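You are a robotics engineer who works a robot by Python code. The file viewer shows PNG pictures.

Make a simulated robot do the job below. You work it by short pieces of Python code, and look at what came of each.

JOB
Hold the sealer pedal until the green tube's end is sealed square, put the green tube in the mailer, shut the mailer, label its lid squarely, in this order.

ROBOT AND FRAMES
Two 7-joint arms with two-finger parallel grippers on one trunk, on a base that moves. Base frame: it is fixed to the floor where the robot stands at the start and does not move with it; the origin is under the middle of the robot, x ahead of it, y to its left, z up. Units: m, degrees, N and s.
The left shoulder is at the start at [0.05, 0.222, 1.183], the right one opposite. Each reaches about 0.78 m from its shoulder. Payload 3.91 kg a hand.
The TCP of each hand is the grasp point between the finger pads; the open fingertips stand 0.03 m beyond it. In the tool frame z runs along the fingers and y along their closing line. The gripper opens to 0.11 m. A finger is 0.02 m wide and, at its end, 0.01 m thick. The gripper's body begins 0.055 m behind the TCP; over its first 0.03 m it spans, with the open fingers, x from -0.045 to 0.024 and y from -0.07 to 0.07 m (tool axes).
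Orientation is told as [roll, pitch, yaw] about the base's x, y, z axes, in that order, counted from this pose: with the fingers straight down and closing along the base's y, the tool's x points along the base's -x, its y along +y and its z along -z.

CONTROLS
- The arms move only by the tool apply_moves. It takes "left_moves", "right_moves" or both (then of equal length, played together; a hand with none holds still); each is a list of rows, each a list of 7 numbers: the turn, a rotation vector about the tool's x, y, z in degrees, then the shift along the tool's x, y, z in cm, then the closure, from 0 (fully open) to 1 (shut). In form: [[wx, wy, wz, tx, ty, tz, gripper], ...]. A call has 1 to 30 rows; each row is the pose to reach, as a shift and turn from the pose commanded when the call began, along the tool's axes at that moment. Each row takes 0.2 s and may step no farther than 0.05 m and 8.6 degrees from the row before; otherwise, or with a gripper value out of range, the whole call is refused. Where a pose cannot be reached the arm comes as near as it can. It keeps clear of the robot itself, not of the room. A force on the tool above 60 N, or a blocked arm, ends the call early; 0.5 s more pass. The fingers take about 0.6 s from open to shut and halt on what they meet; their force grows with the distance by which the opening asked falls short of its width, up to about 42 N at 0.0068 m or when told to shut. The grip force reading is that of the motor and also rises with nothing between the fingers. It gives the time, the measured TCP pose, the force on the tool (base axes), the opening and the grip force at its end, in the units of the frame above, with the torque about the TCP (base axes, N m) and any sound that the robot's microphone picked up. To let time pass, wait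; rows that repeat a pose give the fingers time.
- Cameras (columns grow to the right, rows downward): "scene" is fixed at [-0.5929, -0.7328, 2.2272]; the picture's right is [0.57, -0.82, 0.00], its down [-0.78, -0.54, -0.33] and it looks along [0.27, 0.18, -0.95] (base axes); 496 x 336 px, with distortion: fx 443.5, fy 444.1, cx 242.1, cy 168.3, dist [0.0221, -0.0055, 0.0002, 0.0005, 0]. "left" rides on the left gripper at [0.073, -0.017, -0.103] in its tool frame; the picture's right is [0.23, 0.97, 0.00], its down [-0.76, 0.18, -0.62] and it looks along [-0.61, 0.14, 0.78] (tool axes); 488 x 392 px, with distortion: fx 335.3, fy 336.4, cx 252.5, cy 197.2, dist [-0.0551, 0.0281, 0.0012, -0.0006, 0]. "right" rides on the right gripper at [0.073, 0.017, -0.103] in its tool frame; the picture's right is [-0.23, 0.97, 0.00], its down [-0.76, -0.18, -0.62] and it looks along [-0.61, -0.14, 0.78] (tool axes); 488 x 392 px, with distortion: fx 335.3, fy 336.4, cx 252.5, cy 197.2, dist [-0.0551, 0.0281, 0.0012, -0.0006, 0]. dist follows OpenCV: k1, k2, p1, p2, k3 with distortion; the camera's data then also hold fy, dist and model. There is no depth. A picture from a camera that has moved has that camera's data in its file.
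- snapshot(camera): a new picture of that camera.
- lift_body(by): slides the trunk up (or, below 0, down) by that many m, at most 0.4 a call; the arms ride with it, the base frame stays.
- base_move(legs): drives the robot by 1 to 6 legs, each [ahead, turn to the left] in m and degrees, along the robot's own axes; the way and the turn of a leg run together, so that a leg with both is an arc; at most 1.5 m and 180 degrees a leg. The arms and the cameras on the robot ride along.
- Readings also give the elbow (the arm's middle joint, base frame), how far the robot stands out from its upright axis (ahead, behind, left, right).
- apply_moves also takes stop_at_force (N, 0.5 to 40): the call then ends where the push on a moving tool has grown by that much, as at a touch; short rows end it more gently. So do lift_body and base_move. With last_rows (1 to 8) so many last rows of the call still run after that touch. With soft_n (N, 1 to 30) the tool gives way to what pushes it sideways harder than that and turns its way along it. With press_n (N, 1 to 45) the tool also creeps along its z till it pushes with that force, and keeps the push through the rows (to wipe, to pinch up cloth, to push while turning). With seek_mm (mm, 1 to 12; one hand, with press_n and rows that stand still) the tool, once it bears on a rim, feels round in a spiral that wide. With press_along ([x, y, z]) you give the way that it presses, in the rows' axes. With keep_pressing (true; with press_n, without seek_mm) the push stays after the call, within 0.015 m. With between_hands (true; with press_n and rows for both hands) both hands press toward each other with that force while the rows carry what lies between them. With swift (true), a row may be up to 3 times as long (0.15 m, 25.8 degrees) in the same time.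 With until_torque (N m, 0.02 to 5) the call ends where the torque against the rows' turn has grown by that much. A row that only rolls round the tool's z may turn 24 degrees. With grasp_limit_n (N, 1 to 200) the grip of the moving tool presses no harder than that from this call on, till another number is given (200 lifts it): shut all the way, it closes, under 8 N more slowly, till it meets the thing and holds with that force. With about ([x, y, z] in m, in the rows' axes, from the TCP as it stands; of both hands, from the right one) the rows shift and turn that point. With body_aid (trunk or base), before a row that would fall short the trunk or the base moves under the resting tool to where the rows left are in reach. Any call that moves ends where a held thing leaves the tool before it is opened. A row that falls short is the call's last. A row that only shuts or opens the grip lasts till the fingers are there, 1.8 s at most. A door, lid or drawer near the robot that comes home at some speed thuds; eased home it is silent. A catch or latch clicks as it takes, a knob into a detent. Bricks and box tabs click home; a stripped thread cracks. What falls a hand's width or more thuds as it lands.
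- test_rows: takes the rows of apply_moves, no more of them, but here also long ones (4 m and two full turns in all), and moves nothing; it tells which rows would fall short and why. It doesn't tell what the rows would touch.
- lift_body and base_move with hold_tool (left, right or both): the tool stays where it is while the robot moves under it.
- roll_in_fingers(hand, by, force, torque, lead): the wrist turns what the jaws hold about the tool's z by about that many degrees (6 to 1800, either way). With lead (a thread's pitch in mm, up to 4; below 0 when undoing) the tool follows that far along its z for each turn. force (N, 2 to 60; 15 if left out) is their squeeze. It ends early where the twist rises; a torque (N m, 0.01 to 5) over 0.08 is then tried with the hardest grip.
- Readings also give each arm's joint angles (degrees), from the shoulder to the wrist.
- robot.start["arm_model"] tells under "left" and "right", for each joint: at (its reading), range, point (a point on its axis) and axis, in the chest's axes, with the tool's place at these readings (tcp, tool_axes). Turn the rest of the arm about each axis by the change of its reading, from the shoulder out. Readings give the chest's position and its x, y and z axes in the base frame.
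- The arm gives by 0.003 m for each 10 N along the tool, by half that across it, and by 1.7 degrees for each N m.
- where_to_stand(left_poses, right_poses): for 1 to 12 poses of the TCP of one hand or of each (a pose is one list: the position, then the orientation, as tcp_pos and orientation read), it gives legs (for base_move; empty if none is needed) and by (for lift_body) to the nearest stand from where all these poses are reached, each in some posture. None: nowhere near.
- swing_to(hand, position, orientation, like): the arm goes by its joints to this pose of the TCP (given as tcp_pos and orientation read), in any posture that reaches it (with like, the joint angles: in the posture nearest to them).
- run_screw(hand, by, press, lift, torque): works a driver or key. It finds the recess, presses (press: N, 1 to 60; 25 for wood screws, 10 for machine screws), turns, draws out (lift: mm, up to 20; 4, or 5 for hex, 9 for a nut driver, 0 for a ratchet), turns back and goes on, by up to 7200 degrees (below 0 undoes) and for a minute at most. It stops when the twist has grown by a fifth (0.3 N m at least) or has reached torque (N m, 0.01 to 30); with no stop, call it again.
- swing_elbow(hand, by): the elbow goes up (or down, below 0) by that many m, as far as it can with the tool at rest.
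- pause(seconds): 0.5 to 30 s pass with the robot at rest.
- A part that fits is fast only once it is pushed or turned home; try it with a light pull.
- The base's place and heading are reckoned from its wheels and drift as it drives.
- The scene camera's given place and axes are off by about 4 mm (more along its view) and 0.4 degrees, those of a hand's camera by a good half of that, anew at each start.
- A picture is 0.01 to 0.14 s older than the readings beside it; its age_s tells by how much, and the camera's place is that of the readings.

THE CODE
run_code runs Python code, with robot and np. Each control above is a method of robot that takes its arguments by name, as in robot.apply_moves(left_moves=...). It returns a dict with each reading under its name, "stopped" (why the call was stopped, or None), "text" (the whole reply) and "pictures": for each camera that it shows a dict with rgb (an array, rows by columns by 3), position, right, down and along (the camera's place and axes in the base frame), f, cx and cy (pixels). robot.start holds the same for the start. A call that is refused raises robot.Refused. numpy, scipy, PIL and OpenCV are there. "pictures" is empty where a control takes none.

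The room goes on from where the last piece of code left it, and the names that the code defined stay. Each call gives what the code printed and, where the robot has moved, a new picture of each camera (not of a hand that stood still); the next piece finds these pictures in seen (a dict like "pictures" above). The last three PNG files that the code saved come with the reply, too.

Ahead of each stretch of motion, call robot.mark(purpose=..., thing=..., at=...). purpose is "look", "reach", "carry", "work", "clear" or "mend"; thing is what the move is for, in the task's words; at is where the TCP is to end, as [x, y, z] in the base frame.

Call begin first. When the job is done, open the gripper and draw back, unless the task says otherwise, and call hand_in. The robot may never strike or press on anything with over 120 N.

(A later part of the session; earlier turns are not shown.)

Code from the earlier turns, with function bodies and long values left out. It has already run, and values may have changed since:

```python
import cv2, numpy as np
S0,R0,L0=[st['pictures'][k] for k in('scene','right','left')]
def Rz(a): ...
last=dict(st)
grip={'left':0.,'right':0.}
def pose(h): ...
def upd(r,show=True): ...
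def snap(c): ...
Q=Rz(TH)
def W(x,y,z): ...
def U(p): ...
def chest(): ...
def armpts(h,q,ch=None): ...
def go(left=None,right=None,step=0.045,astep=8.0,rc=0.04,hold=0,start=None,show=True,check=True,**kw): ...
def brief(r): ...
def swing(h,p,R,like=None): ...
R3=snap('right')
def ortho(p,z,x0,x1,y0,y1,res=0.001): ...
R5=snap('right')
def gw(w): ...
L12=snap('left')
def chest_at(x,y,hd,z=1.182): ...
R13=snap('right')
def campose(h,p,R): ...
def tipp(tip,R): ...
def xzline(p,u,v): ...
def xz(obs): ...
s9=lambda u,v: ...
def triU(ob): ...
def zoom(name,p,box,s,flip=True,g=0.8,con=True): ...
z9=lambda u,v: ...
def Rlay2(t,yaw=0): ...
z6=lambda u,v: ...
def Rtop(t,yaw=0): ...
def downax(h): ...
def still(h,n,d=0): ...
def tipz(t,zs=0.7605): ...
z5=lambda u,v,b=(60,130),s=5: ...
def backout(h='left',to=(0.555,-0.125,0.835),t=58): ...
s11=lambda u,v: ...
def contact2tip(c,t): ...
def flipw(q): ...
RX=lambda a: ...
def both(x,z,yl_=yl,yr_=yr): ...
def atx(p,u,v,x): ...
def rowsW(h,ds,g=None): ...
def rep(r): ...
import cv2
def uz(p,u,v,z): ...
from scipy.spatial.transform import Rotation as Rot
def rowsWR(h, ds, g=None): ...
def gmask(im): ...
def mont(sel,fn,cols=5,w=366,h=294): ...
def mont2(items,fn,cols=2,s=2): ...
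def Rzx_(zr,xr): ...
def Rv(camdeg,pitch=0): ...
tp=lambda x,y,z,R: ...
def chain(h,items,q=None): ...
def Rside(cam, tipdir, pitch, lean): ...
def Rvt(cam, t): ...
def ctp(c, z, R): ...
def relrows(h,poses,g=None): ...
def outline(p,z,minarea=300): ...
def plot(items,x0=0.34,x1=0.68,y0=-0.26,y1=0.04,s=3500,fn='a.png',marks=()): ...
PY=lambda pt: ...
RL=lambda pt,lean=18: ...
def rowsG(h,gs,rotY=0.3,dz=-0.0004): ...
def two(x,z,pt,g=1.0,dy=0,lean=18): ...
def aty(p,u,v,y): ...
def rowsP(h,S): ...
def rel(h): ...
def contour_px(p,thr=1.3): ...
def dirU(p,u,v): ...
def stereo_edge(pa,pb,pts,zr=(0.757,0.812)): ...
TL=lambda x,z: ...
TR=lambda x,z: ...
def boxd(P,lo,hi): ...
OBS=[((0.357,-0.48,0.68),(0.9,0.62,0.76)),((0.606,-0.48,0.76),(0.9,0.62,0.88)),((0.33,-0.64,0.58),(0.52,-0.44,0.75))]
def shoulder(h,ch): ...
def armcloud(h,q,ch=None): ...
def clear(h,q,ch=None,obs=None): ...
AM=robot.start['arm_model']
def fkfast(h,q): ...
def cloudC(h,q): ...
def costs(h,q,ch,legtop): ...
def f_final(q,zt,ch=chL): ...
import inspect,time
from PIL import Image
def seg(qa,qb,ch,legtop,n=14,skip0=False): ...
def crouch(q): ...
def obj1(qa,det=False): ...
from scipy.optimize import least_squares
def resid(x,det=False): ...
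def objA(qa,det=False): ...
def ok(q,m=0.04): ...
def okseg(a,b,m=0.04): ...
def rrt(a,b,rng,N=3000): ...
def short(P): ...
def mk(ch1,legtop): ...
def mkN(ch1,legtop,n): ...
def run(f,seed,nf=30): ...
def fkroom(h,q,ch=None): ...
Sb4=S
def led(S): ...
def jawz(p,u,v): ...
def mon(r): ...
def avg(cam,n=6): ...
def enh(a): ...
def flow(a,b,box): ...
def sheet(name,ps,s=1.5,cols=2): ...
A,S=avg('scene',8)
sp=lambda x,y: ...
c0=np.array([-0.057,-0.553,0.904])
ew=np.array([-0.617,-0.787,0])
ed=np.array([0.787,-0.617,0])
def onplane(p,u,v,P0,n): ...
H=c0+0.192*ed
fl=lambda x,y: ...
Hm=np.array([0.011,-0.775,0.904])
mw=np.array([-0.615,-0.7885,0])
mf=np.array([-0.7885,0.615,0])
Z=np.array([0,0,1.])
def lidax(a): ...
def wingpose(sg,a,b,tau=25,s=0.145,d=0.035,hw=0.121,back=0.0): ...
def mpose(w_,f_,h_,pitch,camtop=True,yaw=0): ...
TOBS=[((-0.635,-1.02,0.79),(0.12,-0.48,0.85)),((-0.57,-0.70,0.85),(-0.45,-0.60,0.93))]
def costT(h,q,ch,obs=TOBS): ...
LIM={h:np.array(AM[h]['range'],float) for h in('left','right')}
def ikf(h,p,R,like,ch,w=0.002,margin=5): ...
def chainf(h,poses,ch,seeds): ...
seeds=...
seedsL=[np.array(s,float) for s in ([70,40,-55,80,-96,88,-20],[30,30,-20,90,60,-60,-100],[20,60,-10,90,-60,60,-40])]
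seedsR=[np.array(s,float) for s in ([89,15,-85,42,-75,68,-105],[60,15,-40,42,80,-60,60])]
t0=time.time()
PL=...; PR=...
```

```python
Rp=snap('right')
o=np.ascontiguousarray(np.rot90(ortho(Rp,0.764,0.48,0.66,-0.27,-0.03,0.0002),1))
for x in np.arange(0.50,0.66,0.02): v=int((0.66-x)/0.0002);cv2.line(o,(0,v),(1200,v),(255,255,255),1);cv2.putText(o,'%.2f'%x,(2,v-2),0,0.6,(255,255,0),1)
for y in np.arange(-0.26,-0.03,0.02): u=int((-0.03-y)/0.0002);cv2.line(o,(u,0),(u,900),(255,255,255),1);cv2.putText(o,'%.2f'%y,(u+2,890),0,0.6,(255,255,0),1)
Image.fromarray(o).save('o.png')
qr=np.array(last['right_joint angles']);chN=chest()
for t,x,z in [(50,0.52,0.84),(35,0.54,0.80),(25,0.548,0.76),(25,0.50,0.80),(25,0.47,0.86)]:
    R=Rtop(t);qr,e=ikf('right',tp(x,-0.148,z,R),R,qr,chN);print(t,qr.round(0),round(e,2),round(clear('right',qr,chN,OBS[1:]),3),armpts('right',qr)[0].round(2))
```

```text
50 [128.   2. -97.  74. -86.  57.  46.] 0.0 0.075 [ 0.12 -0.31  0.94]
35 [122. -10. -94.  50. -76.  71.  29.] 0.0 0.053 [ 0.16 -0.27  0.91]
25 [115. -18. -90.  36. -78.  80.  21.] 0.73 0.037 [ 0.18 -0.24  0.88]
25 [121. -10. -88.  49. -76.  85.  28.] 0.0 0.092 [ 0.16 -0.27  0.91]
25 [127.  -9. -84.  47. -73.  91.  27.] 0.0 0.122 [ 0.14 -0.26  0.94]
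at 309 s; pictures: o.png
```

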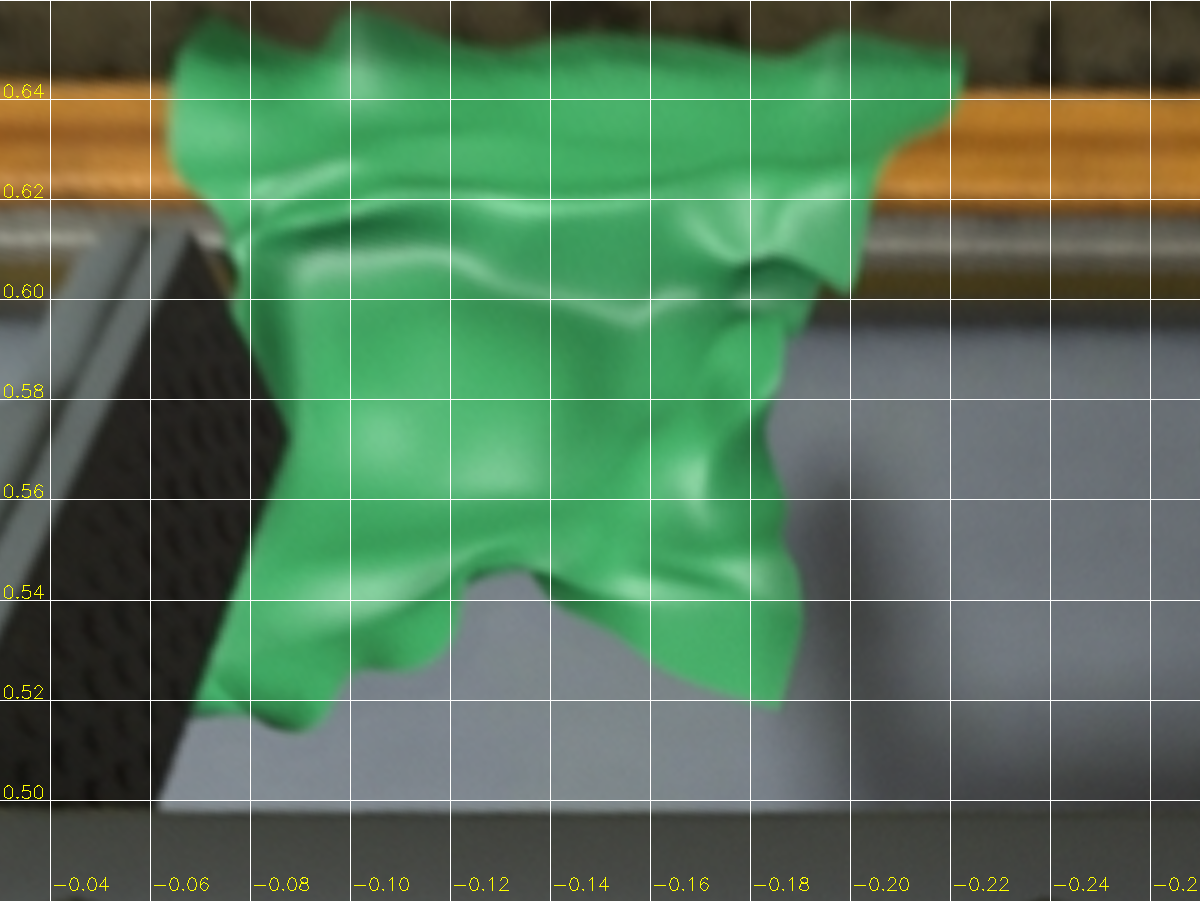

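```python
R=Rtop(32)
robot.mark(purpose='reach',thing='green tube',at=[float(v) for v in tp(0.56,-0.137,0.762,R)])
r=upd(robot.lift_body(by=0.222,hold_tool='right'),False);brief(r)
qr=np.array(last['right_joint angles']);chN=chest()
for t,x,y,z in [(48,0.535,-0.16,0.83),(32,0.558,-0.137,0.785),(32,0.56,-0.137,0.762)]:
    R=Rtop(t);qr,e=ikf('right',tp(x,y,z,R),R,qr,chN);print(t,qr.round(0),round(e,2),round(clear('right',qr,chN,OBS[1:]),3),armpts('right',qr)[0].round(2))
R=Rtop(32)
r=go(right=[(tp(0.54,-0.15,0.825,Rtop(42)),Rtop(42),gw(0.07)),(tp(0.558,-0.137,0.782,R),R,gw(0.06))],step=0.03,astep=6)
Rp=snap('right');Image.fromarray(Rp['rgb']).resize((976,784),Image.LANCZOS).save('r.png')
```

```text
t 312.7 stopped: None
left U [0.1619 0.4252 0.5317] ori [49.2 27.6  7.2] F [ 0.2  0.2 -1.1] w 0.0 g 32.2 q [-50.0, 65.2, -29.9, 111.8, -142.2, 88.1, -105.1]
right U [ 0.4831 -0.1981  0.8843] ori [ -0.3  64.9 179.8] F [0.  0.  0.3] w 0.0998 g 0.1 q [106.4, 14.5, -110.7, 102.9, -150.7, 45.1, 92.7]
48 [ 105.    2. -108.   86. -120.   46.   69.] 0.0 0.059 [ 0.16 -0.34  1.05]
32 [  96.  -11. -101.   60. -100.   57.   43.] 0.0 0.035 [ 0.2  -0.29  1.01]
32 [  94.  -12. -103.   59. -101.   55.   43.] 0.0 0.033 [ 0.2  -0.28  0.99]
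t 314.5 stopped: None
left U [0.1618 0.4251 0.532 ] ori [49.2 27.6  7.2] F [ 0.   0.  -0.6] w 0.0 g 33.3 q [-49.7, 64.9, -30.0, 111.4, -142.3, 88.2, -105.3]
right U [ 0.5437 -0.1356  0.8097] ori [  -0.1   31.8 -179.7] F [0.1 0.  1.4] w 0.0604 g 0.1 q [101.4, -13.1, -110.9, 59.2, -89.4, 50.6, 42.5]
at 314 s; pictures: scene, right, left, r.png
```

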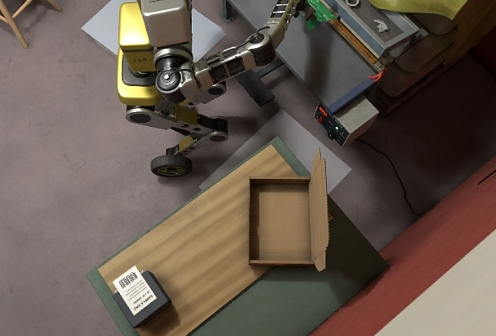

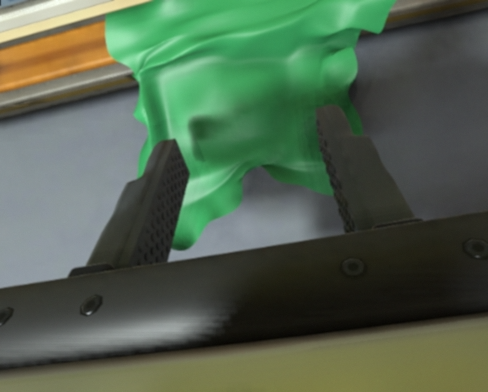

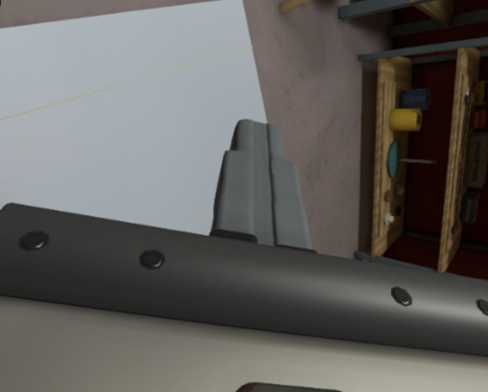

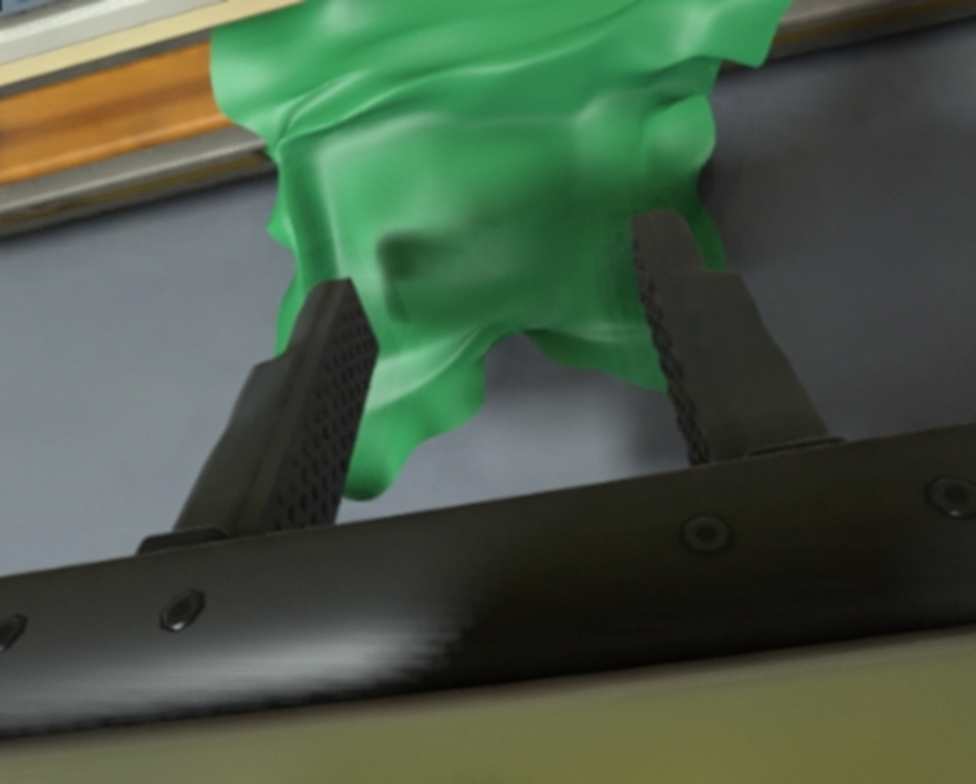

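```python
r=robot.apply_moves(right_moves=rowsW('right',[(0,0,-0.005*k) for k in range(1,7)]),stop_at_force=4);rep(r)
p,R=pose('right');dn=[float(v) for v in R.T@np.array([0,0,-1.])]
r=robot.apply_moves(right_moves=[[0,0,0,0,0,0,g] for g in (gw(0.06),1.0)],press_n=6,press_along=dn);grip['right']=1.0;rep(r)
robot.mark(purpose='carry',thing='green tube',at=[float(v) for v in W(-0.065,-0.716,0.90)])
R=pose('right')[1]
r=go(right=[(tp(0.53,-0.137,0.778,R),R,1.0),(tp(0.49,-0.137,0.80,R),R,1.0),(tp(0.45,-0.14,0.87,R),R,1.0)],step=0.025,rc=0.02)
```

```text
left tip [0.1501 0.4464 0.5145] F [-0.2 -0.1  0. ] T [ 0.04 -0.02 -0.05] w 0.0
right tip [ 0.5583 -0.1349  0.767 ] F [-0.4  0.3  0.5] T [-0.04 -0.01 -0.01] w 0.0604
t 316.0 stopped in row 5 (right hand): the force on the tool changed by as much as was asked; the commanded pose now lies on the row's line, as far along as the tool got
left tip [0.1498 0.4466 0.5146] F [-0.4 -0.4 -0.2] T [0.   0.   0.02] w 0.0
right tip [ 0.559  -0.1347  0.7654] F [-1.  -1.2  5.4] T [ 0.03 -0.02 -0.02] w 0.0018
t 319.0 None
t 321.3 stopped: None
left U [0.1618 0.4251 0.5321] ori [49.2 27.6  7.2] F [ 0.5 -0.7 -0.3] w 0.0 g 32.4 q [-49.8, 64.9, -30.0, 111.5, -142.3, 88.2, -105.3]
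right U [ 0.4324 -0.1417  0.8935] ori [   0.1   32.2 -179.7] F [-0.5  0.3 -0.6] w 0.0018 g 25.4 q [118.4, 4.8, -106.3, 95.4, -90.7, 56.1, 60.0]
at 321 s; pictures: scene, right
```

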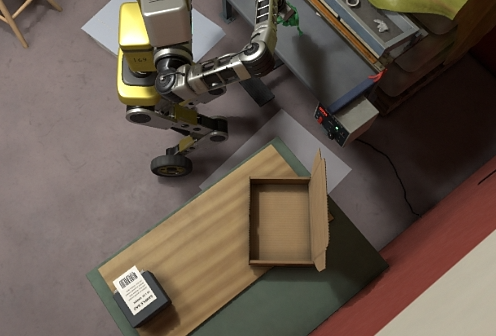

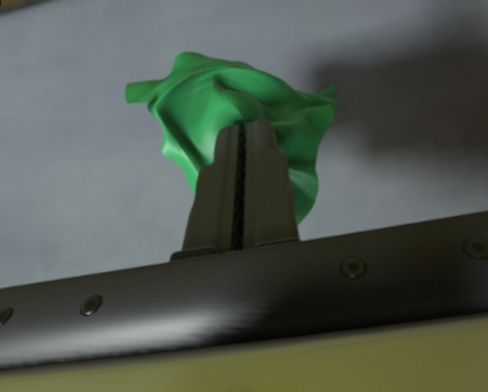

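```python
def drive(st,legs,n=12):
    x,y,h=st;o=[(x,y,h)]
    for d,t in legs:
        for k in range(n):
            hm=np.radians(h+t/n/2);x+=d/n*np.cos(hm);y+=d/n*np.sin(hm);h+=t/n;o.append((x,y,h))
    return np.array(o)
bx=last['robot x, y, heading'];b0=U(np.array([bx[0],bx[1],0]));st0=(b0[0],b0[1],bx[2]+17.8);print(st0)
goal=(-0.28,-0.195,-64)
ql=np.array(last['left_joint angles']);qr=np.array(last['right_joint angles'])
for t1 in (-50,-60,-70,-80,-90):
    t2=goal[2]-st0[2]-t1
    s=least_squares(lambda v:drive(st0,[(v[0],t1),(v[1],t2)])[-1,:2]-goal[:2],[-0.3,0.4]);P=drive(st0,[(s.x[0],t1),(s.x[1],t2)])
    cl=min(min(clear('left',ql,chest_at(*p,1.16),OBS+TOBS),clear('right',qr,chest_at(*p,1.16),OBS+TOBS)) for p in P[::2])
    print(t1,t2,s.x.round(3),P[12].round(2),round(cl,3),np.array([armpts('right',qr,chest_at(*p,1.16))[2][:2] for p in P[12::3]]).round(2).tolist())
chT=chest_at(*goal,1.16)
qw,e=ikf('left',*wingpose(-1,90,0,12,back=0.10),[80,25,-60,68,-100,92,-28],chT);print(qw.round(0),e)
for st in [(-0.19,0.33,-94),goal]:
    ch=chest_at(*st,1.16);T=[];C=[]
    for u in np.linspace(0,1,12):
        q=ql+(qw-ql)*u;T.append(armpts('left',q,ch)[2]);C.append((clear('left',q,ch,OBS+TOBS),costT('left',q,ch)[1]))
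    print(np.round(T,2).T,np.round(C,2).T,sep='\n')
```

```text
(np.float64(0.0006456170401354768), np.float64(0.029720080394196224), -34.400000000000006)
-50 20.400000000000006 [-1.338  1.401] [ -0.66   1.15 -84.4 ] 0.081 [[-0.51, 0.71], [-0.42, 0.38], [-0.3, 0.05], [-0.16, -0.26], [0.01, -0.55]]
-60 30.400000000000006 [-1.302  1.387] [ -0.54   1.15 -94.4 ] 0.081 [[-0.47, 0.69], [-0.41, 0.36], [-0.31, 0.04], [-0.17, -0.27], [0.01, -0.55]]
-70 40.400000000000006 [-1.258  1.366] [  -0.42    1.14 -104.4 ] 0.081 [[-0.42, 0.67], [-0.4, 0.34], [-0.31, 0.02], [-0.18, -0.28], [0.01, -0.55]]
-80 50.400000000000006 [-1.206  1.337] [  -0.3    1.1 -114.4] 0.081 [[-0.39, 0.65], [-0.39, 0.32], [-0.32, 0.0], [-0.18, -0.29], [0.01, -0.55]]
-90 60.400000000000006 [-1.145  1.301] [  -0.19    1.04 -124.4 ] 0.081 [[-0.36, 0.61], [-0.38, 0.29], [-0.33, -0.02], [-0.19, -0.31], [0.01, -0.55]]
[ 95.  23. -60.  57. -98. 109. -29.] 0.0006638050132001562
[[ 0.24  0.22  0.19  0.17  0.14  0.11  0.08  0.04  0.01 -0.01 -0.04 -0.06]
 [ 0.39  0.33  0.27  0.19  0.11  0.03 -0.05 -0.12 -0.18 -0.22 -0.25 -0.25]
 [ 0.71  0.68  0.66  0.65  0.66  0.69  0.73  0.79  0.86  0.95  1.05  1.15]]
[[0.06 0.08 0.1  0.13 0.16 0.17 0.19 0.22 0.22 0.23 0.26 0.33]
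 [0.1  0.08 0.06 0.05 0.07 0.12 0.13 0.12 0.12 0.11 0.11 0.1 ]]
[[ 0.06  0.07  0.08  0.1   0.11  0.13  0.14  0.15  0.15  0.15  0.14  0.12]
 [ 0.07  0.01 -0.06 -0.14 -0.22 -0.31 -0.39 -0.47 -0.53 -0.59 -0.62 -0.64]
 [ 0.71  0.68  0.66  0.65  0.66  0.69  0.73  0.79  0.86  0.95  1.05  1.15]]
[[ 0.22  0.21  0.2   0.17  0.1   0.04 -0.02  0.01 -0.    0.07  0.16  0.26]
 [ 0.1   0.08  0.06  0.05  0.07  0.12  0.13  0.12  0.12  0.11  0.11  0.1 ]]
at 321 s; pictures: none, as the robot has not moved
```

```python
for t3 in (30,45,60):
    t2=goal[2]-st0[2]-t3
    s=least_squares(lambda v:drive(st0,[(v[0],0),(0,t2),(v[1],t3)])[-1,:2]-goal[:2],[-0.3,0.4]);legs=[(s.x[0],0),(0,t2),(s.x[1],t3)];P=drive(st0,legs)
    cl=min(min(clear('left',ql,chest_at(*p,1.16),OBS+TOBS),clear('right',qr,chest_at(*p,1.16),OBS+TOBS)) for p in P[::2])
    print(np.round(legs,3).tolist(),P[12].round(2),round(cl,3),np.array([armpts('right',qr,chest_at(*p,1.16))[2][:2] for p in P[24::3]]).round(2).tolist())
    if t3==45: LEGS=legs
pw,Rw_=wingpose(-1,90,0,12)
for pr in [(0.06,-0.42,1.16),(0.08,-0.36,1.14),(0.10,-0.30,1.12)]:
    qrd,e=ikf('left',W(*pr),Rw_,[70,45,-55,100,-100,92,-28],chT);T=[];C=[]
    for u in np.linspace(0,1,12):
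        q=ql+(qrd-ql)*u;T.append(armpts('left',q,chT)[2]);C.append((clear('left',q,chT,OBS+TOBS),costT('left',q,chT)[1]))
    T=np.array(T);d=T[-1]-T[0];u=np.clip(((T-T[0])@d)/(d@d),0,1)
    print(pr,qrd.round(0),round(e,2),np.min(C,0).round(3),'dev',np.linalg.norm(T-T[0]-u[:,None]*d,axis=1).max().round(3),'sink',(T[0,2]-T[:,2].min()).round(3))
```

```text
[[-0.453, 0.0], [0.0, -59.6], [0.495, 30.0]] [ -0.37   0.29 -34.4 ] 0.081 [[-0.3, -0.17], [-0.24, -0.28], [-0.17, -0.38], [-0.08, -0.47], [0.01, -0.55]]
[[-0.372, 0.0], [0.0, -74.6], [0.447, 45.0]] [ -0.31   0.24 -34.4 ] 0.081 [[-0.35, -0.22], [-0.29, -0.33], [-0.2, -0.42], [-0.1, -0.5], [0.01, -0.55]]
[[-0.306, 0.0], [0.0, -89.6], [0.417, 60.0]] [ -0.25   0.2  -34.4 ] 0.081 [[-0.42, -0.23], [-0.35, -0.35], [-0.24, -0.45], [-0.12, -0.52], [0.01, -0.55]]
(0.06, -0.42, 1.16) [ 95.  56. -56. 117. -68. 110.   4.] 0.0 [0.046 0.027] dev 0.197 sink 0.014
(0.08, -0.36, 1.14) [ 86.  69. -46. 127. -64. 110.   1.] 0.0 [0.083 0.039] dev 0.182 sink 0.008
(0.1, -0.3, 1.12) [ 81.  89. -44. 134. -60. 104. -12.] 0.0 [0.124 0.058] dev 0.169 sink 0.003
at 321 s; pictures: none, as the robot has not moved
```

```python
robot.mark(purpose='carry',thing='green tube',at=[float(v) for v in W(-0.065,-0.716,0.90)])
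r=upd(robot.lift_body(by=0.18),False);brief(r)
r=upd(robot.base_move(legs=[[float(a),float(b)] for a,b in LEGS]),False);brief(r)
bx=last['robot x, y, heading'];print(U(np.array([bx[0],bx[1],0])),bx[2]+17.8,last['chest position'])
S=snap('scene');Rp=snap('right')
Image.fromarray(S['rgb']).resize((1488,1008),Image.LANCZOS).save('s.png')
```

```text
t 324.0 stopped: None
left U [0.1623 0.4258 0.7106] ori [49.2 27.6  7.2] F [-0.9  0.2  0.2] w 0.0 g 32.9 q [-49.7, 64.8, -30.0, 111.3, -142.4, 88.2, -105.3]
right U [ 0.4325 -0.1414  1.0719] ori [   0.2   32.2 -179.6] F [ 0.3  0.2 -0.2] w 0.0018 g 25.2 q [119.1, 4.5, -107.1, 95.5, -90.1, 55.3, 60.2]
t 329.6 stopped: stopped in leg 1: the robot was blocked (base on something outside, left, 0.05 m up); the commanded pose is now the measured one
left U [0.07   0.488  0.7118] ori [49.2 27.6  7.2] F [ 0.2 -0.6  0.2] w 0.0 g 32.5 q [-49.8, 64.9, -30.0, 111.5, -142.3, 88.2, -105.3]
right U [ 0.341  -0.079   1.0734] ori [   0.2   32.3 -179.6] F [-0.1  0.1  0.2] w 0.0018 g 24.9 q [119.2, 4.6, -107.1, 95.5, -90.1, 55.3, 60.1]
   stops so far: 1
   stopped in leg 1: the robot was blocked (base on something outside, left, 0.05 m up); the commanded pose is now the measured one
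[-0.088   0.0846  0.    ] -34.5 [-0.0573, 0.112, 1.1615]
at 330 s; pictures: scene, right, left, s.png
```

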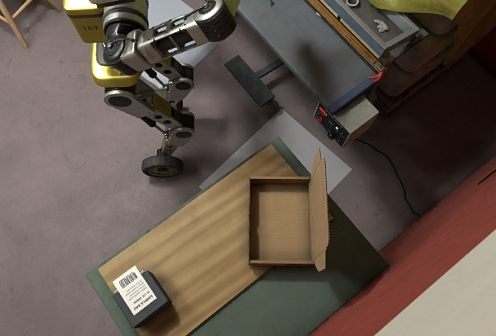

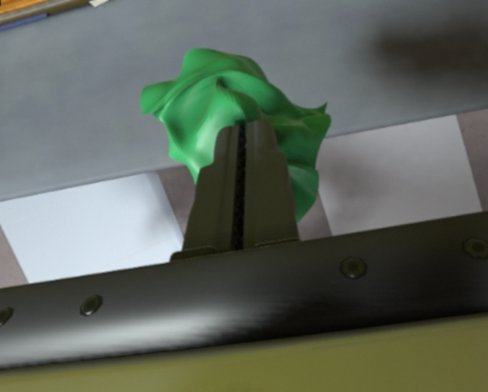

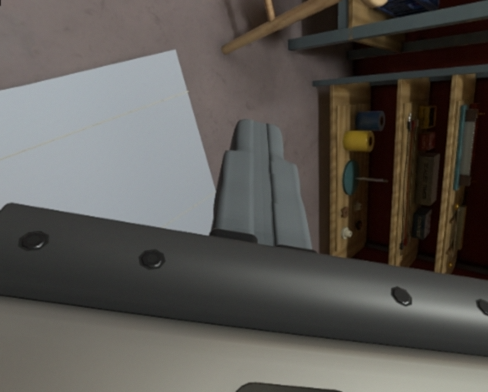

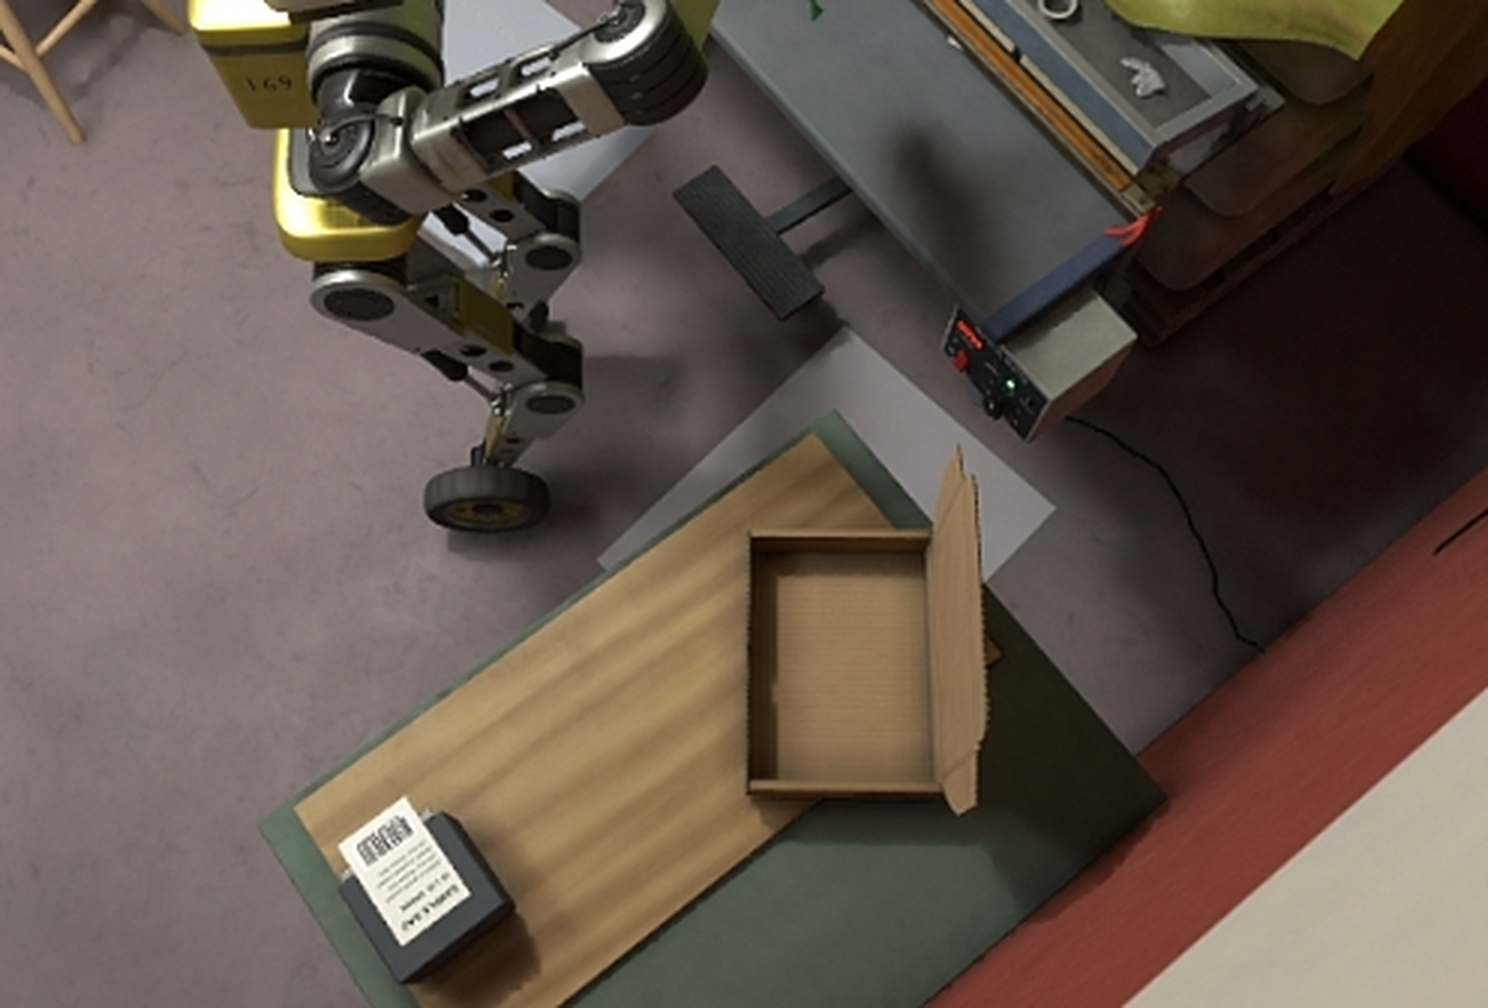

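```python
Lp=snap('left')
a=np.hstack([Sb4['rgb'][0:110,70:240],S['rgb'][0:110,70:240]]);Image.fromarray(a).resize((1530,495),Image.BICUBIC).save('c.png')
b=np.hstack([S0['rgb'][0:210,60:370],S['rgb'][0:210,60:370]]);Image.fromarray(b).resize((1550,525),Image.BICUBIC).save('b.png')
for z in (0.0,0.05):
    print(z,[uz(S,u/3,v/3,z).round(3).tolist() for u,v in [(245,85),(668,86),(675,103),(480,270),(590,190)]])
print('wheel',uz(S,488/3,490/3,0.1).round(3),last['stands out'])
print([uz(S,u/3,v/3,0).round(3).tolist() for u,v in [(847,327),(1055,510),(598,560),(985,583),(607,568)]])
print('flow',flow(Sb4,S,(180,45,200,62)))
```

```text
0.0 [[-0.092, 1.004, 0.0], [0.57, 0.494, 0.0], [0.558, 0.454, 0.0], [0.045, 0.382, 0.0], [0.31, 0.396, 0.0]]
0.05 [[-0.098, 0.962, 0.05], [0.55, 0.463, 0.05], [0.537, 0.424, 0.05], [0.036, 0.354, 0.05], [0.295, 0.368, 0.05]]
wheel [-0.198 -0.031  0.1  ] [0.482, 0.293, 0.56, 0.293]
[[0.517, -0.131, 0.0], [0.581, -0.632, 0.0], [-0.112, -0.215, 0.0], [0.396, -0.658, 0.0], [-0.108, -0.236, 0.0]]
flow [13.5941 -0.256 ]
at 331 s; pictures: c.png, b.png
```

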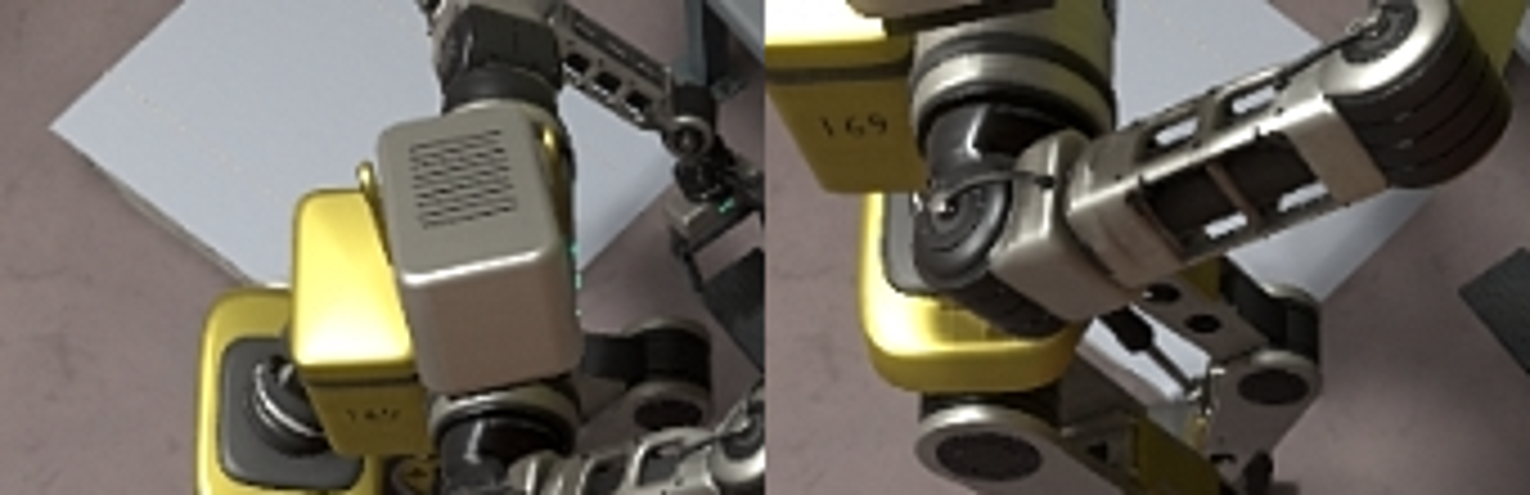

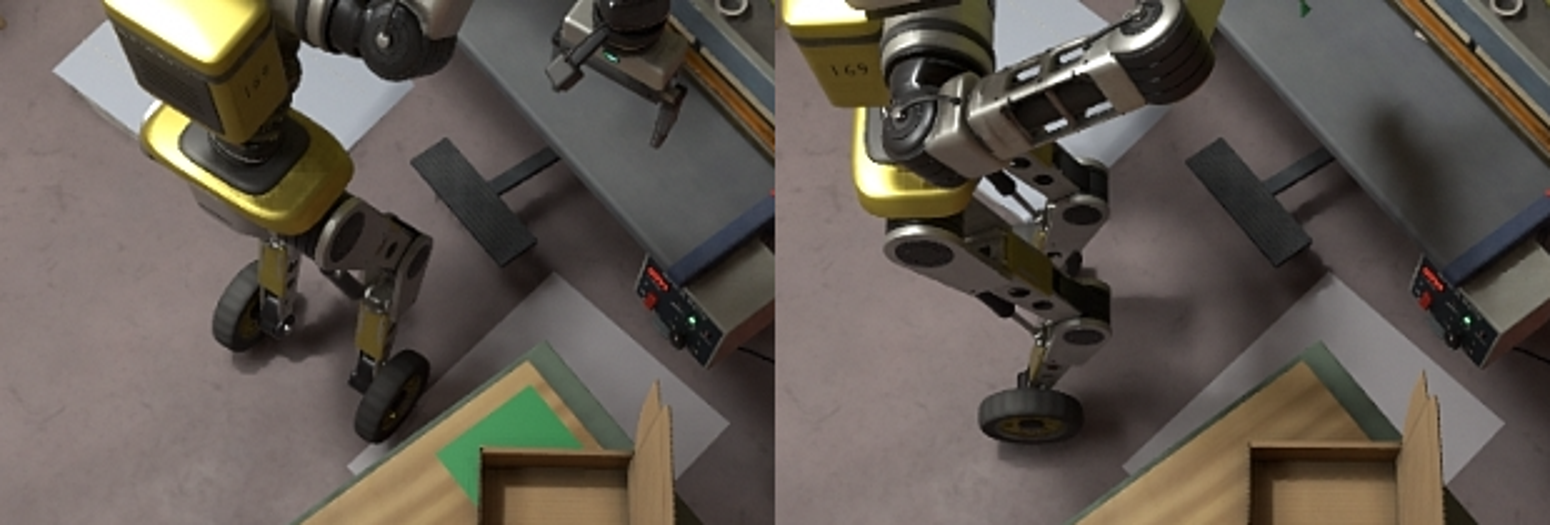

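```python
bx=last['robot x, y, heading'];b0=U(np.array([bx[0],bx[1],0]));st0=(b0[0],b0[1],bx[2]+17.8)
chN=chest();ql=np.array(last['left_joint angles']);qr=np.array(last['right_joint angles'])
qrd,e=ikf('left',W(0.09,-0.33,1.14),Rw_,[70,45,-55,100,-100,92,-28],chT,margin=8)
T=[];C=[]
for u in np.linspace(0,1,16):
    q=ql+(qrd-ql)*u;T.append(armpts('left',q,chN)[2]);C.append((clear('left',q,chN,OBS+TOBS),costT('left',q,chN)[1]))
print(qrd.round(0),e,np.round(T,2).T,np.round(C,3).T,sep='\n');print(armpts('right',qr)[2],armpts('right',qr)[1])
for mid in ([11,84,-49,134,-81,103,-116],[20,85,-45,134,-90,100,-60]):
    mid=np.array(mid,float);C=[]
    for a,b in ((ql,mid),(mid,qrd)):
        for u in np.linspace(0,1,10):
            q=a+(b-a)*u;C.append((clear('left',q,chN,OBS+TOBS),costT('left',q,chN)[1]))
    print(np.min(C,0))
t1=-94
s=least_squares(lambda v:drive(st0,[(0.05,v[0]),(v[1],0),(0.0,goal[2]-st0[2]-v[0])])[-1,:2]-goal[:2],[-95,0.3])
LEGS=[(0.05,s.x[0]),(s.x[1],0),(0.0,goal[2]-st0[2]-s.x[0])];P=drive(st0,LEGS);print(np.round(LEGS,3))
print(min(clear('left',qrd,chest_at(*p,1.16),OBS+TOBS) for p in P),min(clear('right',qr,chest_at(*p,1.16),OBS+TOBS) for p in P))
print(np.array([armpts('right',qr,chest_at(*p,1.16))[2] for p in P[::3]]).round(2).T)
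print('tube tip',triU([(S,816/3,18/3),(Rp,325,104)]),triU([(S,816/3,18/3),(Rp,143,100)]))
```

```text
[ 95.  79. -55. 130. -60. 107.  -5.]
0.0024227496502199825
[[0.07 0.11 0.15 0.19 0.22 0.26 0.28 0.3  0.32 0.33 0.34 0.34 0.34 0.33 0.32 0.3 ]
 [0.49 0.44 0.4  0.36 0.32 0.28 0.25 0.22 0.19 0.17 0.16 0.15 0.14 0.14 0.15 0.15]
 [0.71 0.71 0.71 0.72 0.74 0.76 0.79 0.83 0.87 0.91 0.95 0.99 1.04 1.07 1.11 1.14]]
[[0.164 0.128 0.101 0.07  0.032 0.013 0.045 0.04  0.067 0.108 0.151 0.195 0.237 0.276 0.313 0.346]
 [0.095 0.085 0.071 0.058 0.046 0.05  0.078 0.118 0.133 0.139 0.154 0.174 0.169 0.158 0.144 0.128]]
[ 0.3424 -0.0797  1.0743] [ 0.2409 -0.0796  1.2349]
[0.1168 0.0481]
[0.0646 0.0495]
[[  0.05  -95.555]
 [  0.308   0.   ]
 [  0.     66.055]]
0.24730258896252727 0.10672584563411203
[[ 0.34  0.25  0.09 -0.1  -0.29 -0.34 -0.39 -0.44 -0.49 -0.36 -0.23 -0.1   0.01]
 [-0.08 -0.25 -0.37 -0.41 -0.37 -0.43 -0.49 -0.55 -0.61 -0.65 -0.66 -0.62 -0.55]
 [ 1.07  1.07  1.07  1.07  1.07  1.07  1.07  1.07  1.07  1.07  1.07  1.07  1.07]]
tube tip (array([ 0.3768, -0.1241,  0.9508]), 0.0044) (array([0.494 , 0.0674, 0.7047]), 0.0447)
at 331 s; pictures: none, as the robot has not moved
```

```python
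MOBS=[((-0.23,-0.88,0.85),(0.10,-0.55,0.905)),((0.05,-0.72,0.9),(0.13,-0.62,1.10)),((-0.10,-0.92,0.9),(0.05,-0.70,1.14))]
s=least_squares(lambda v:drive(st0,[(0.04,v[0]),(v[1],40),(0.0,goal[2]-st0[2]-v[0]-40)])[-1,:2]-goal[:2],[-95,0.3])
LEGS=[(0.04,s.x[0]),(s.x[1],40),(0.0,goal[2]-st0[2]-s.x[0]-40)];P=drive(st0,LEGS);print(np.round(LEGS,3))
print(np.array([armpts('right',qr,chest_at(*p,1.16))[2] for p in P[::3]]).round(2).T)
wh=lambda p,sg,a:(p[0]+a*np.cos(np.radians(p[2]))-sg*0.25*np.sin(np.radians(p[2])),p[1]+a*np.sin(np.radians(p[2]))+sg*0.25*np.cos(np.radians(p[2])))
print('right wheel rear',np.array([wh(p,-1,-0.09) for p in P[:20:2]]).round(2).T)
for mid in ([30,88,-48,134,-80,103,-70],[40,90,-48,134,-75,103,-50],[50,95,-48,134,-70,103,-40],[35,100,-45,134,-75,103,-60],[25,100,-40,134,-75,103,-70]):
    mid=np.array(mid,float);o=[]
    for a,b,ch in ((ql,mid,chN),(mid,qw,chT)):
        C=[(clear('left',a+(b-a)*u,ch,OBS+TOBS+MOBS),costT('left',a+(b-a)*u,ch)[1]) for u in np.linspace(0,1,14)];o.append(np.min(C,0).round(3))
    print(mid,o,round(min(clear('left',mid,chest_at(*p,1.16),OBS+TOBS+MOBS) for p in P),3),armpts('left',mid,chT)[2].round(2))
```

```text
[[   0.04  -113.403]
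 [   0.318   40.   ]
 [   0.      43.903]]
[[ 0.34  0.22  0.02 -0.21 -0.41 -0.42 -0.4  -0.37 -0.32 -0.23 -0.14 -0.06  0.01]
 [-0.08 -0.28 -0.39 -0.39 -0.28 -0.38 -0.48 -0.57 -0.66 -0.66 -0.64 -0.6  -0.55]
 [ 1.07  1.07  1.07  1.07  1.07  1.07  1.07  1.07  1.07  1.07  1.07  1.07  1.07]]
right wheel rear [[-0.3  -0.34 -0.35 -0.33 -0.28 -0.22 -0.15 -0.22 -0.29 -0.35]
 [-0.07  0.    0.08  0.16  0.23  0.28  0.31  0.27  0.22  0.17]]
[ 30.  88. -48. 134. -80. 103. -70.] [array([0.068, 0.061]), array([0.007, 0.101])] 0.014 [ 0.09 -0.21  0.93]
[ 40.  90. -48. 134. -75. 103. -50.] [array([0.05 , 0.057]), array([0.006, 0.101])] 0.045 [ 0.1  -0.23  0.96]
[ 50.  95. -48. 134. -70. 103. -40.] [array([0.038, 0.065]), array([0.006, 0.101])] 0.029 [ 0.12 -0.24  1.  ]
[ 35. 100. -45. 134. -75. 103. -60.] [array([0.049, 0.082]), array([0.008, 0.101])] 0.036 [ 0.13 -0.19  0.97]
[ 25. 100. -40. 134. -75. 103. -70.] [array([0.057, 0.085]), array([0.009, 0.101])] 0.033 [ 0.13 -0.18  0.96]
at 331 s; pictures: none, as the robot has not moved
```

```python
mid=np.array([38,91,-47,133,-77,103,-55.]);p,R=fkroom('left',mid)
robot.mark(purpose='reach',thing='mailer lid',at=[float(v) for v in p])
r=swing('left',p,R,mid)
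robot.mark(purpose='carry',thing='green tube',at=[float(v) for v in W(-0.065,-0.716,0.90)])
ql=np.array(last['left_joint angles']);cl=min(clear('left',ql,chest_at(*p_,1.16),OBS+TOBS+MOBS) for p_ in P);print(cl);assert cl>0.025
r=upd(robot.base_move(legs=[[float(a),float(b)] for a,b in LEGS]),False);brief(r)
bx=last['robot x, y, heading'];print(U(np.array([bx[0],bx[1],0])),bx[2]+17.8,last['chest position'])
S=snap('scene');Rp=snap('right');Lp=snap('left')
Image.fromarray(S['rgb']).resize((1488,1008),Image.LANCZOS).save('s.png')
```

```text
t 334.5 stopped: None
left U [0.2717 0.2543 0.9552] ori [27.2  3.9 47.7] F [-0.2  0.2  0.2] w 0.0 g 32.2 q [22.4, 91.5, -31.2, 132.8, -76.5, 102.8, -55.3]
right U [ 0.3415 -0.0793  1.0735] ori [   0.1   32.3 -179.7] F [1.  0.3 0.2] w 0.0018 g 25.2 q [119.3, 4.6, -106.9, 95.4, -89.8, 55.5, 59.9]
   stops so far: 1
0.03733765492949898
t 347.4 stopped: None
left U [ 0.1109 -0.2199  0.9549] ori [27.1  4.  17. ] F [ 0.5 -0.8  0.2] w 0.0 g 32.1 q [22.3, 91.6, -31.2, 132.7, -76.5, 102.8, -55.5]
right U [-0.0005 -0.5419  1.0732] ori [  0.2  32.3 149.7] F [0.4 0.2 0.6] w 0.0018 g 25.2 q [119.2, 4.6, -106.8, 95.3, -89.8, 55.5, 59.8]
   stops so far: 1
[-0.287  -0.1777  0.    ] -65.4 [-0.3262, -0.0821, 1.1588]
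at 347 s; pictures: scene, right, left, s.png
```

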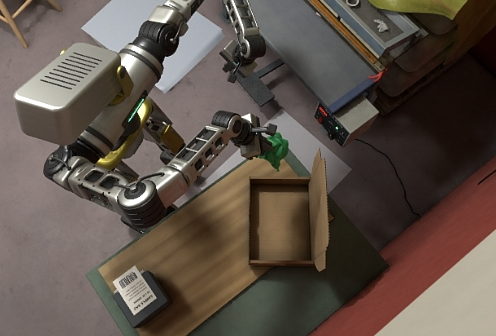

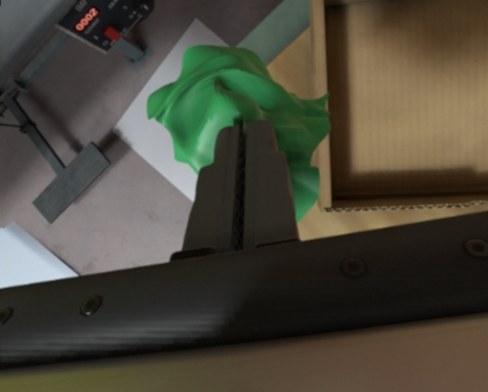

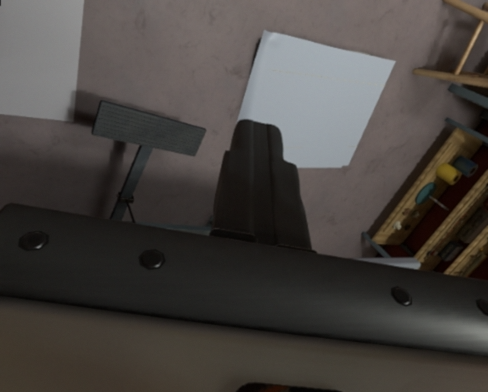

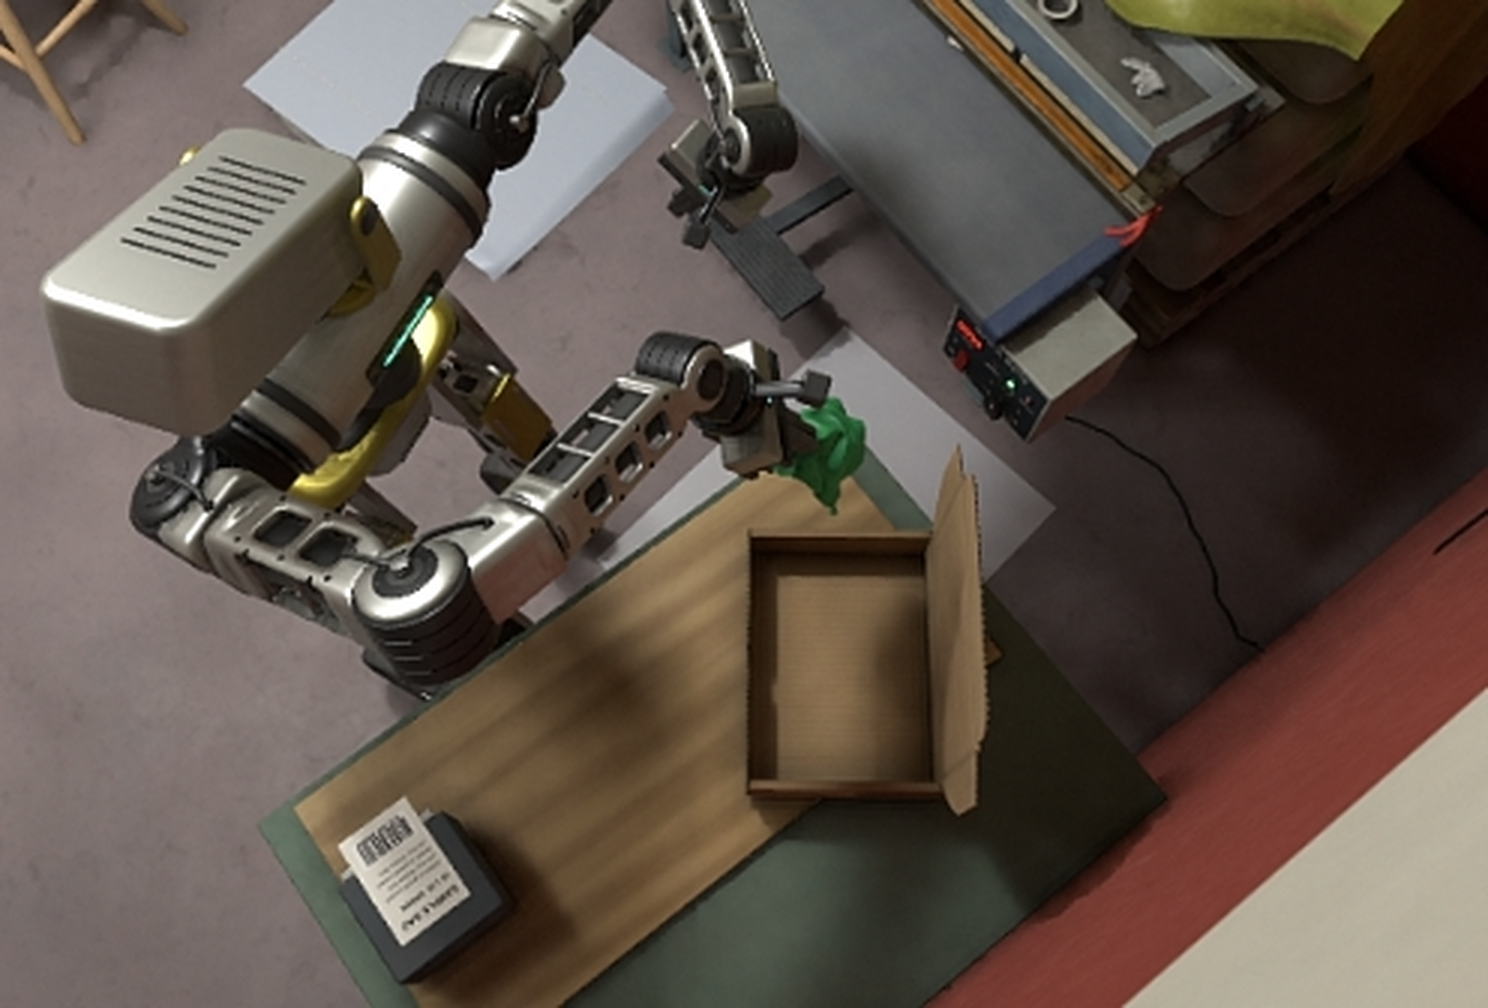

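```python
Rm1=Rp
Image.fromarray(Rp['rgb'][0:240,280:488]).resize((1040,1200),Image.BICUBIC).save('r.png')
def MF(P): d=np.array(P)-Hm;return np.array([d@mw,d@mf,d[2]]).round(4)
for n,(u,v) in dict(nfo=(320,210),nfi=(331,207),fr=(440,202),sideo=(311,10),sidei=(323,10)).items(): print(n,uz(Rp,u,v,0.904).round(4),MF(uz(Rp,u,v,0.904)))
print('tube tips',triU([(S,835/3,513/3),(Rp,327,94)]),triU([(S,800/3,410/3),(Rp,148,112)]))
```

```text
nfo [-0.0541 -0.5475  0.904 ] [-0.1393  0.1912  0.    ]
nfi [-0.0583 -0.5564  0.904 ] [-0.1297  0.1891  0.    ]
fr [-0.1147 -0.629   0.904 ] [-0.0378  0.1889  0.    ]
sideo [ 0.0788 -0.6512  0.904 ] [-0.1393  0.0227  0.    ]
sidei [ 0.0719 -0.6584  0.904 ] [-0.1294  0.0237  0.    ]
tube tips (array([ 0.0119, -0.6059,  0.9516]), 0.0028) (array([-0.0525, -0.5947,  1.3101]), 0.0093)
at 347 s; pictures: r.png
```

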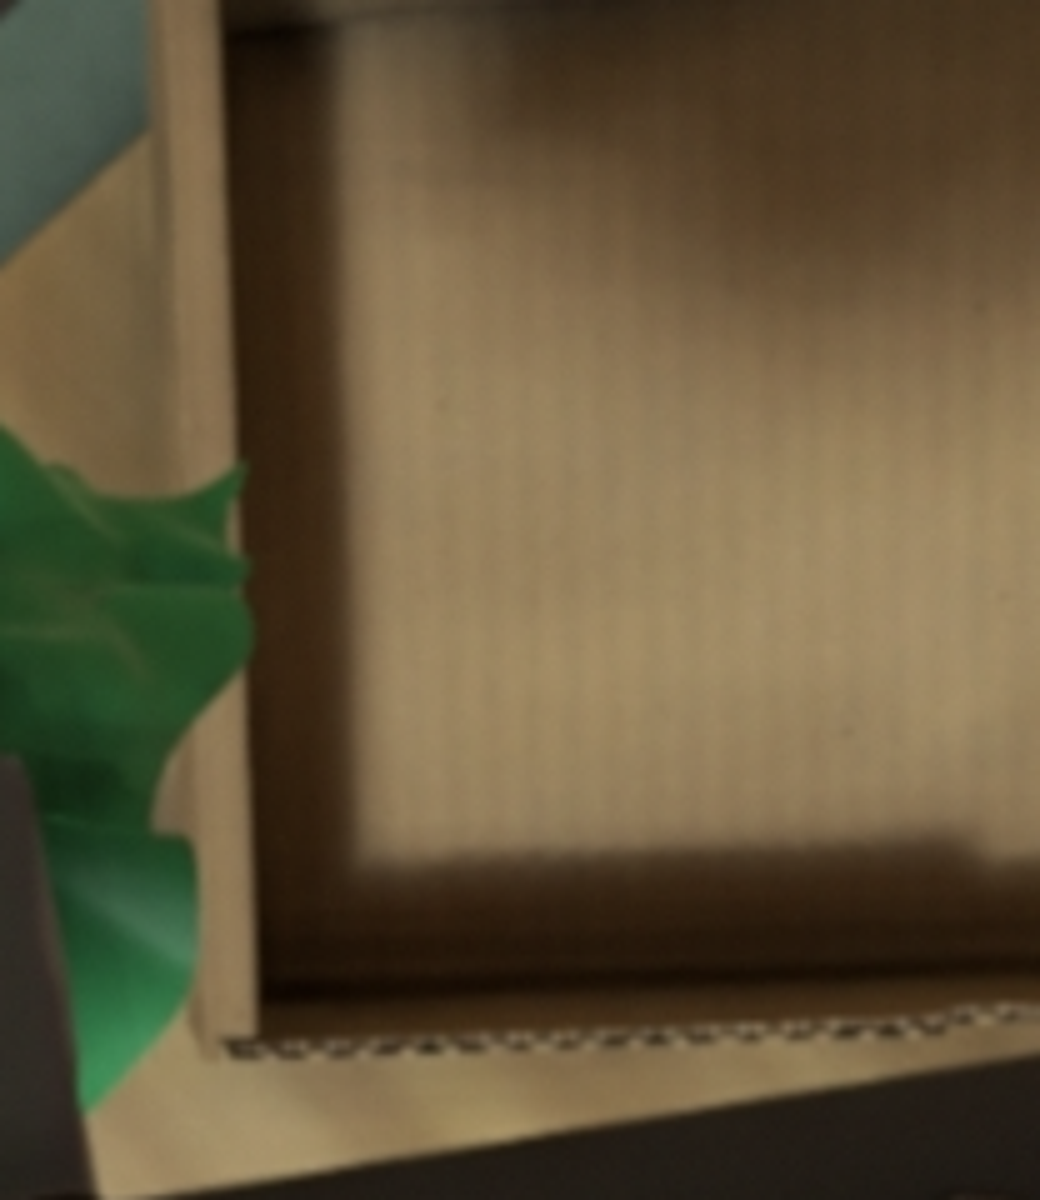

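```python
Hm=Hm-0.005*mw-0.001*mf
def MP(w_,f_,h_): return Hm+w_*mw+f_*mf+h_*Z
R=Rtop(32,-38)
pts=[MP(-0.05,0.105,0.145),MP(0.02,0.105,0.11),MP(0.02,0.105,0.03),MP(-0.01,0.10,-0.033)]
robot.mark(purpose='carry',thing='green tube',at=[float(v) for v in tp(*pts[-1],R)])
r=go(right=[(tp(*p,R),R,1.0) for p in pts],step=0.028,rc=0.03)
Rp=snap('right');S=snap('scene');Image.fromarray(Rp['rgb']).resize((976,784),Image.LANCZOS).save('r.png')
```

```text
t 350.9 stopped: None
left U [ 0.1111 -0.2197  0.9548] ori [27.1  4.  17. ] F [-0.5 -0.4  0.2] w 0.0 g 32.7 q [22.4, 91.6, -31.1, 132.7, -76.3, 103.0, -55.5]
right U [-0.072  -0.6926  0.8977] ori [ -0.2  32.  142. ] F [ 0.4 -0.6  0. ] w 0.0018 g 24.8 q [98.1, 16.6, -121.0, 85.9, -108.9, 39.6, 56.5]
   stops so far: 1
at 351 s; pictures: scene, right, r.png
```

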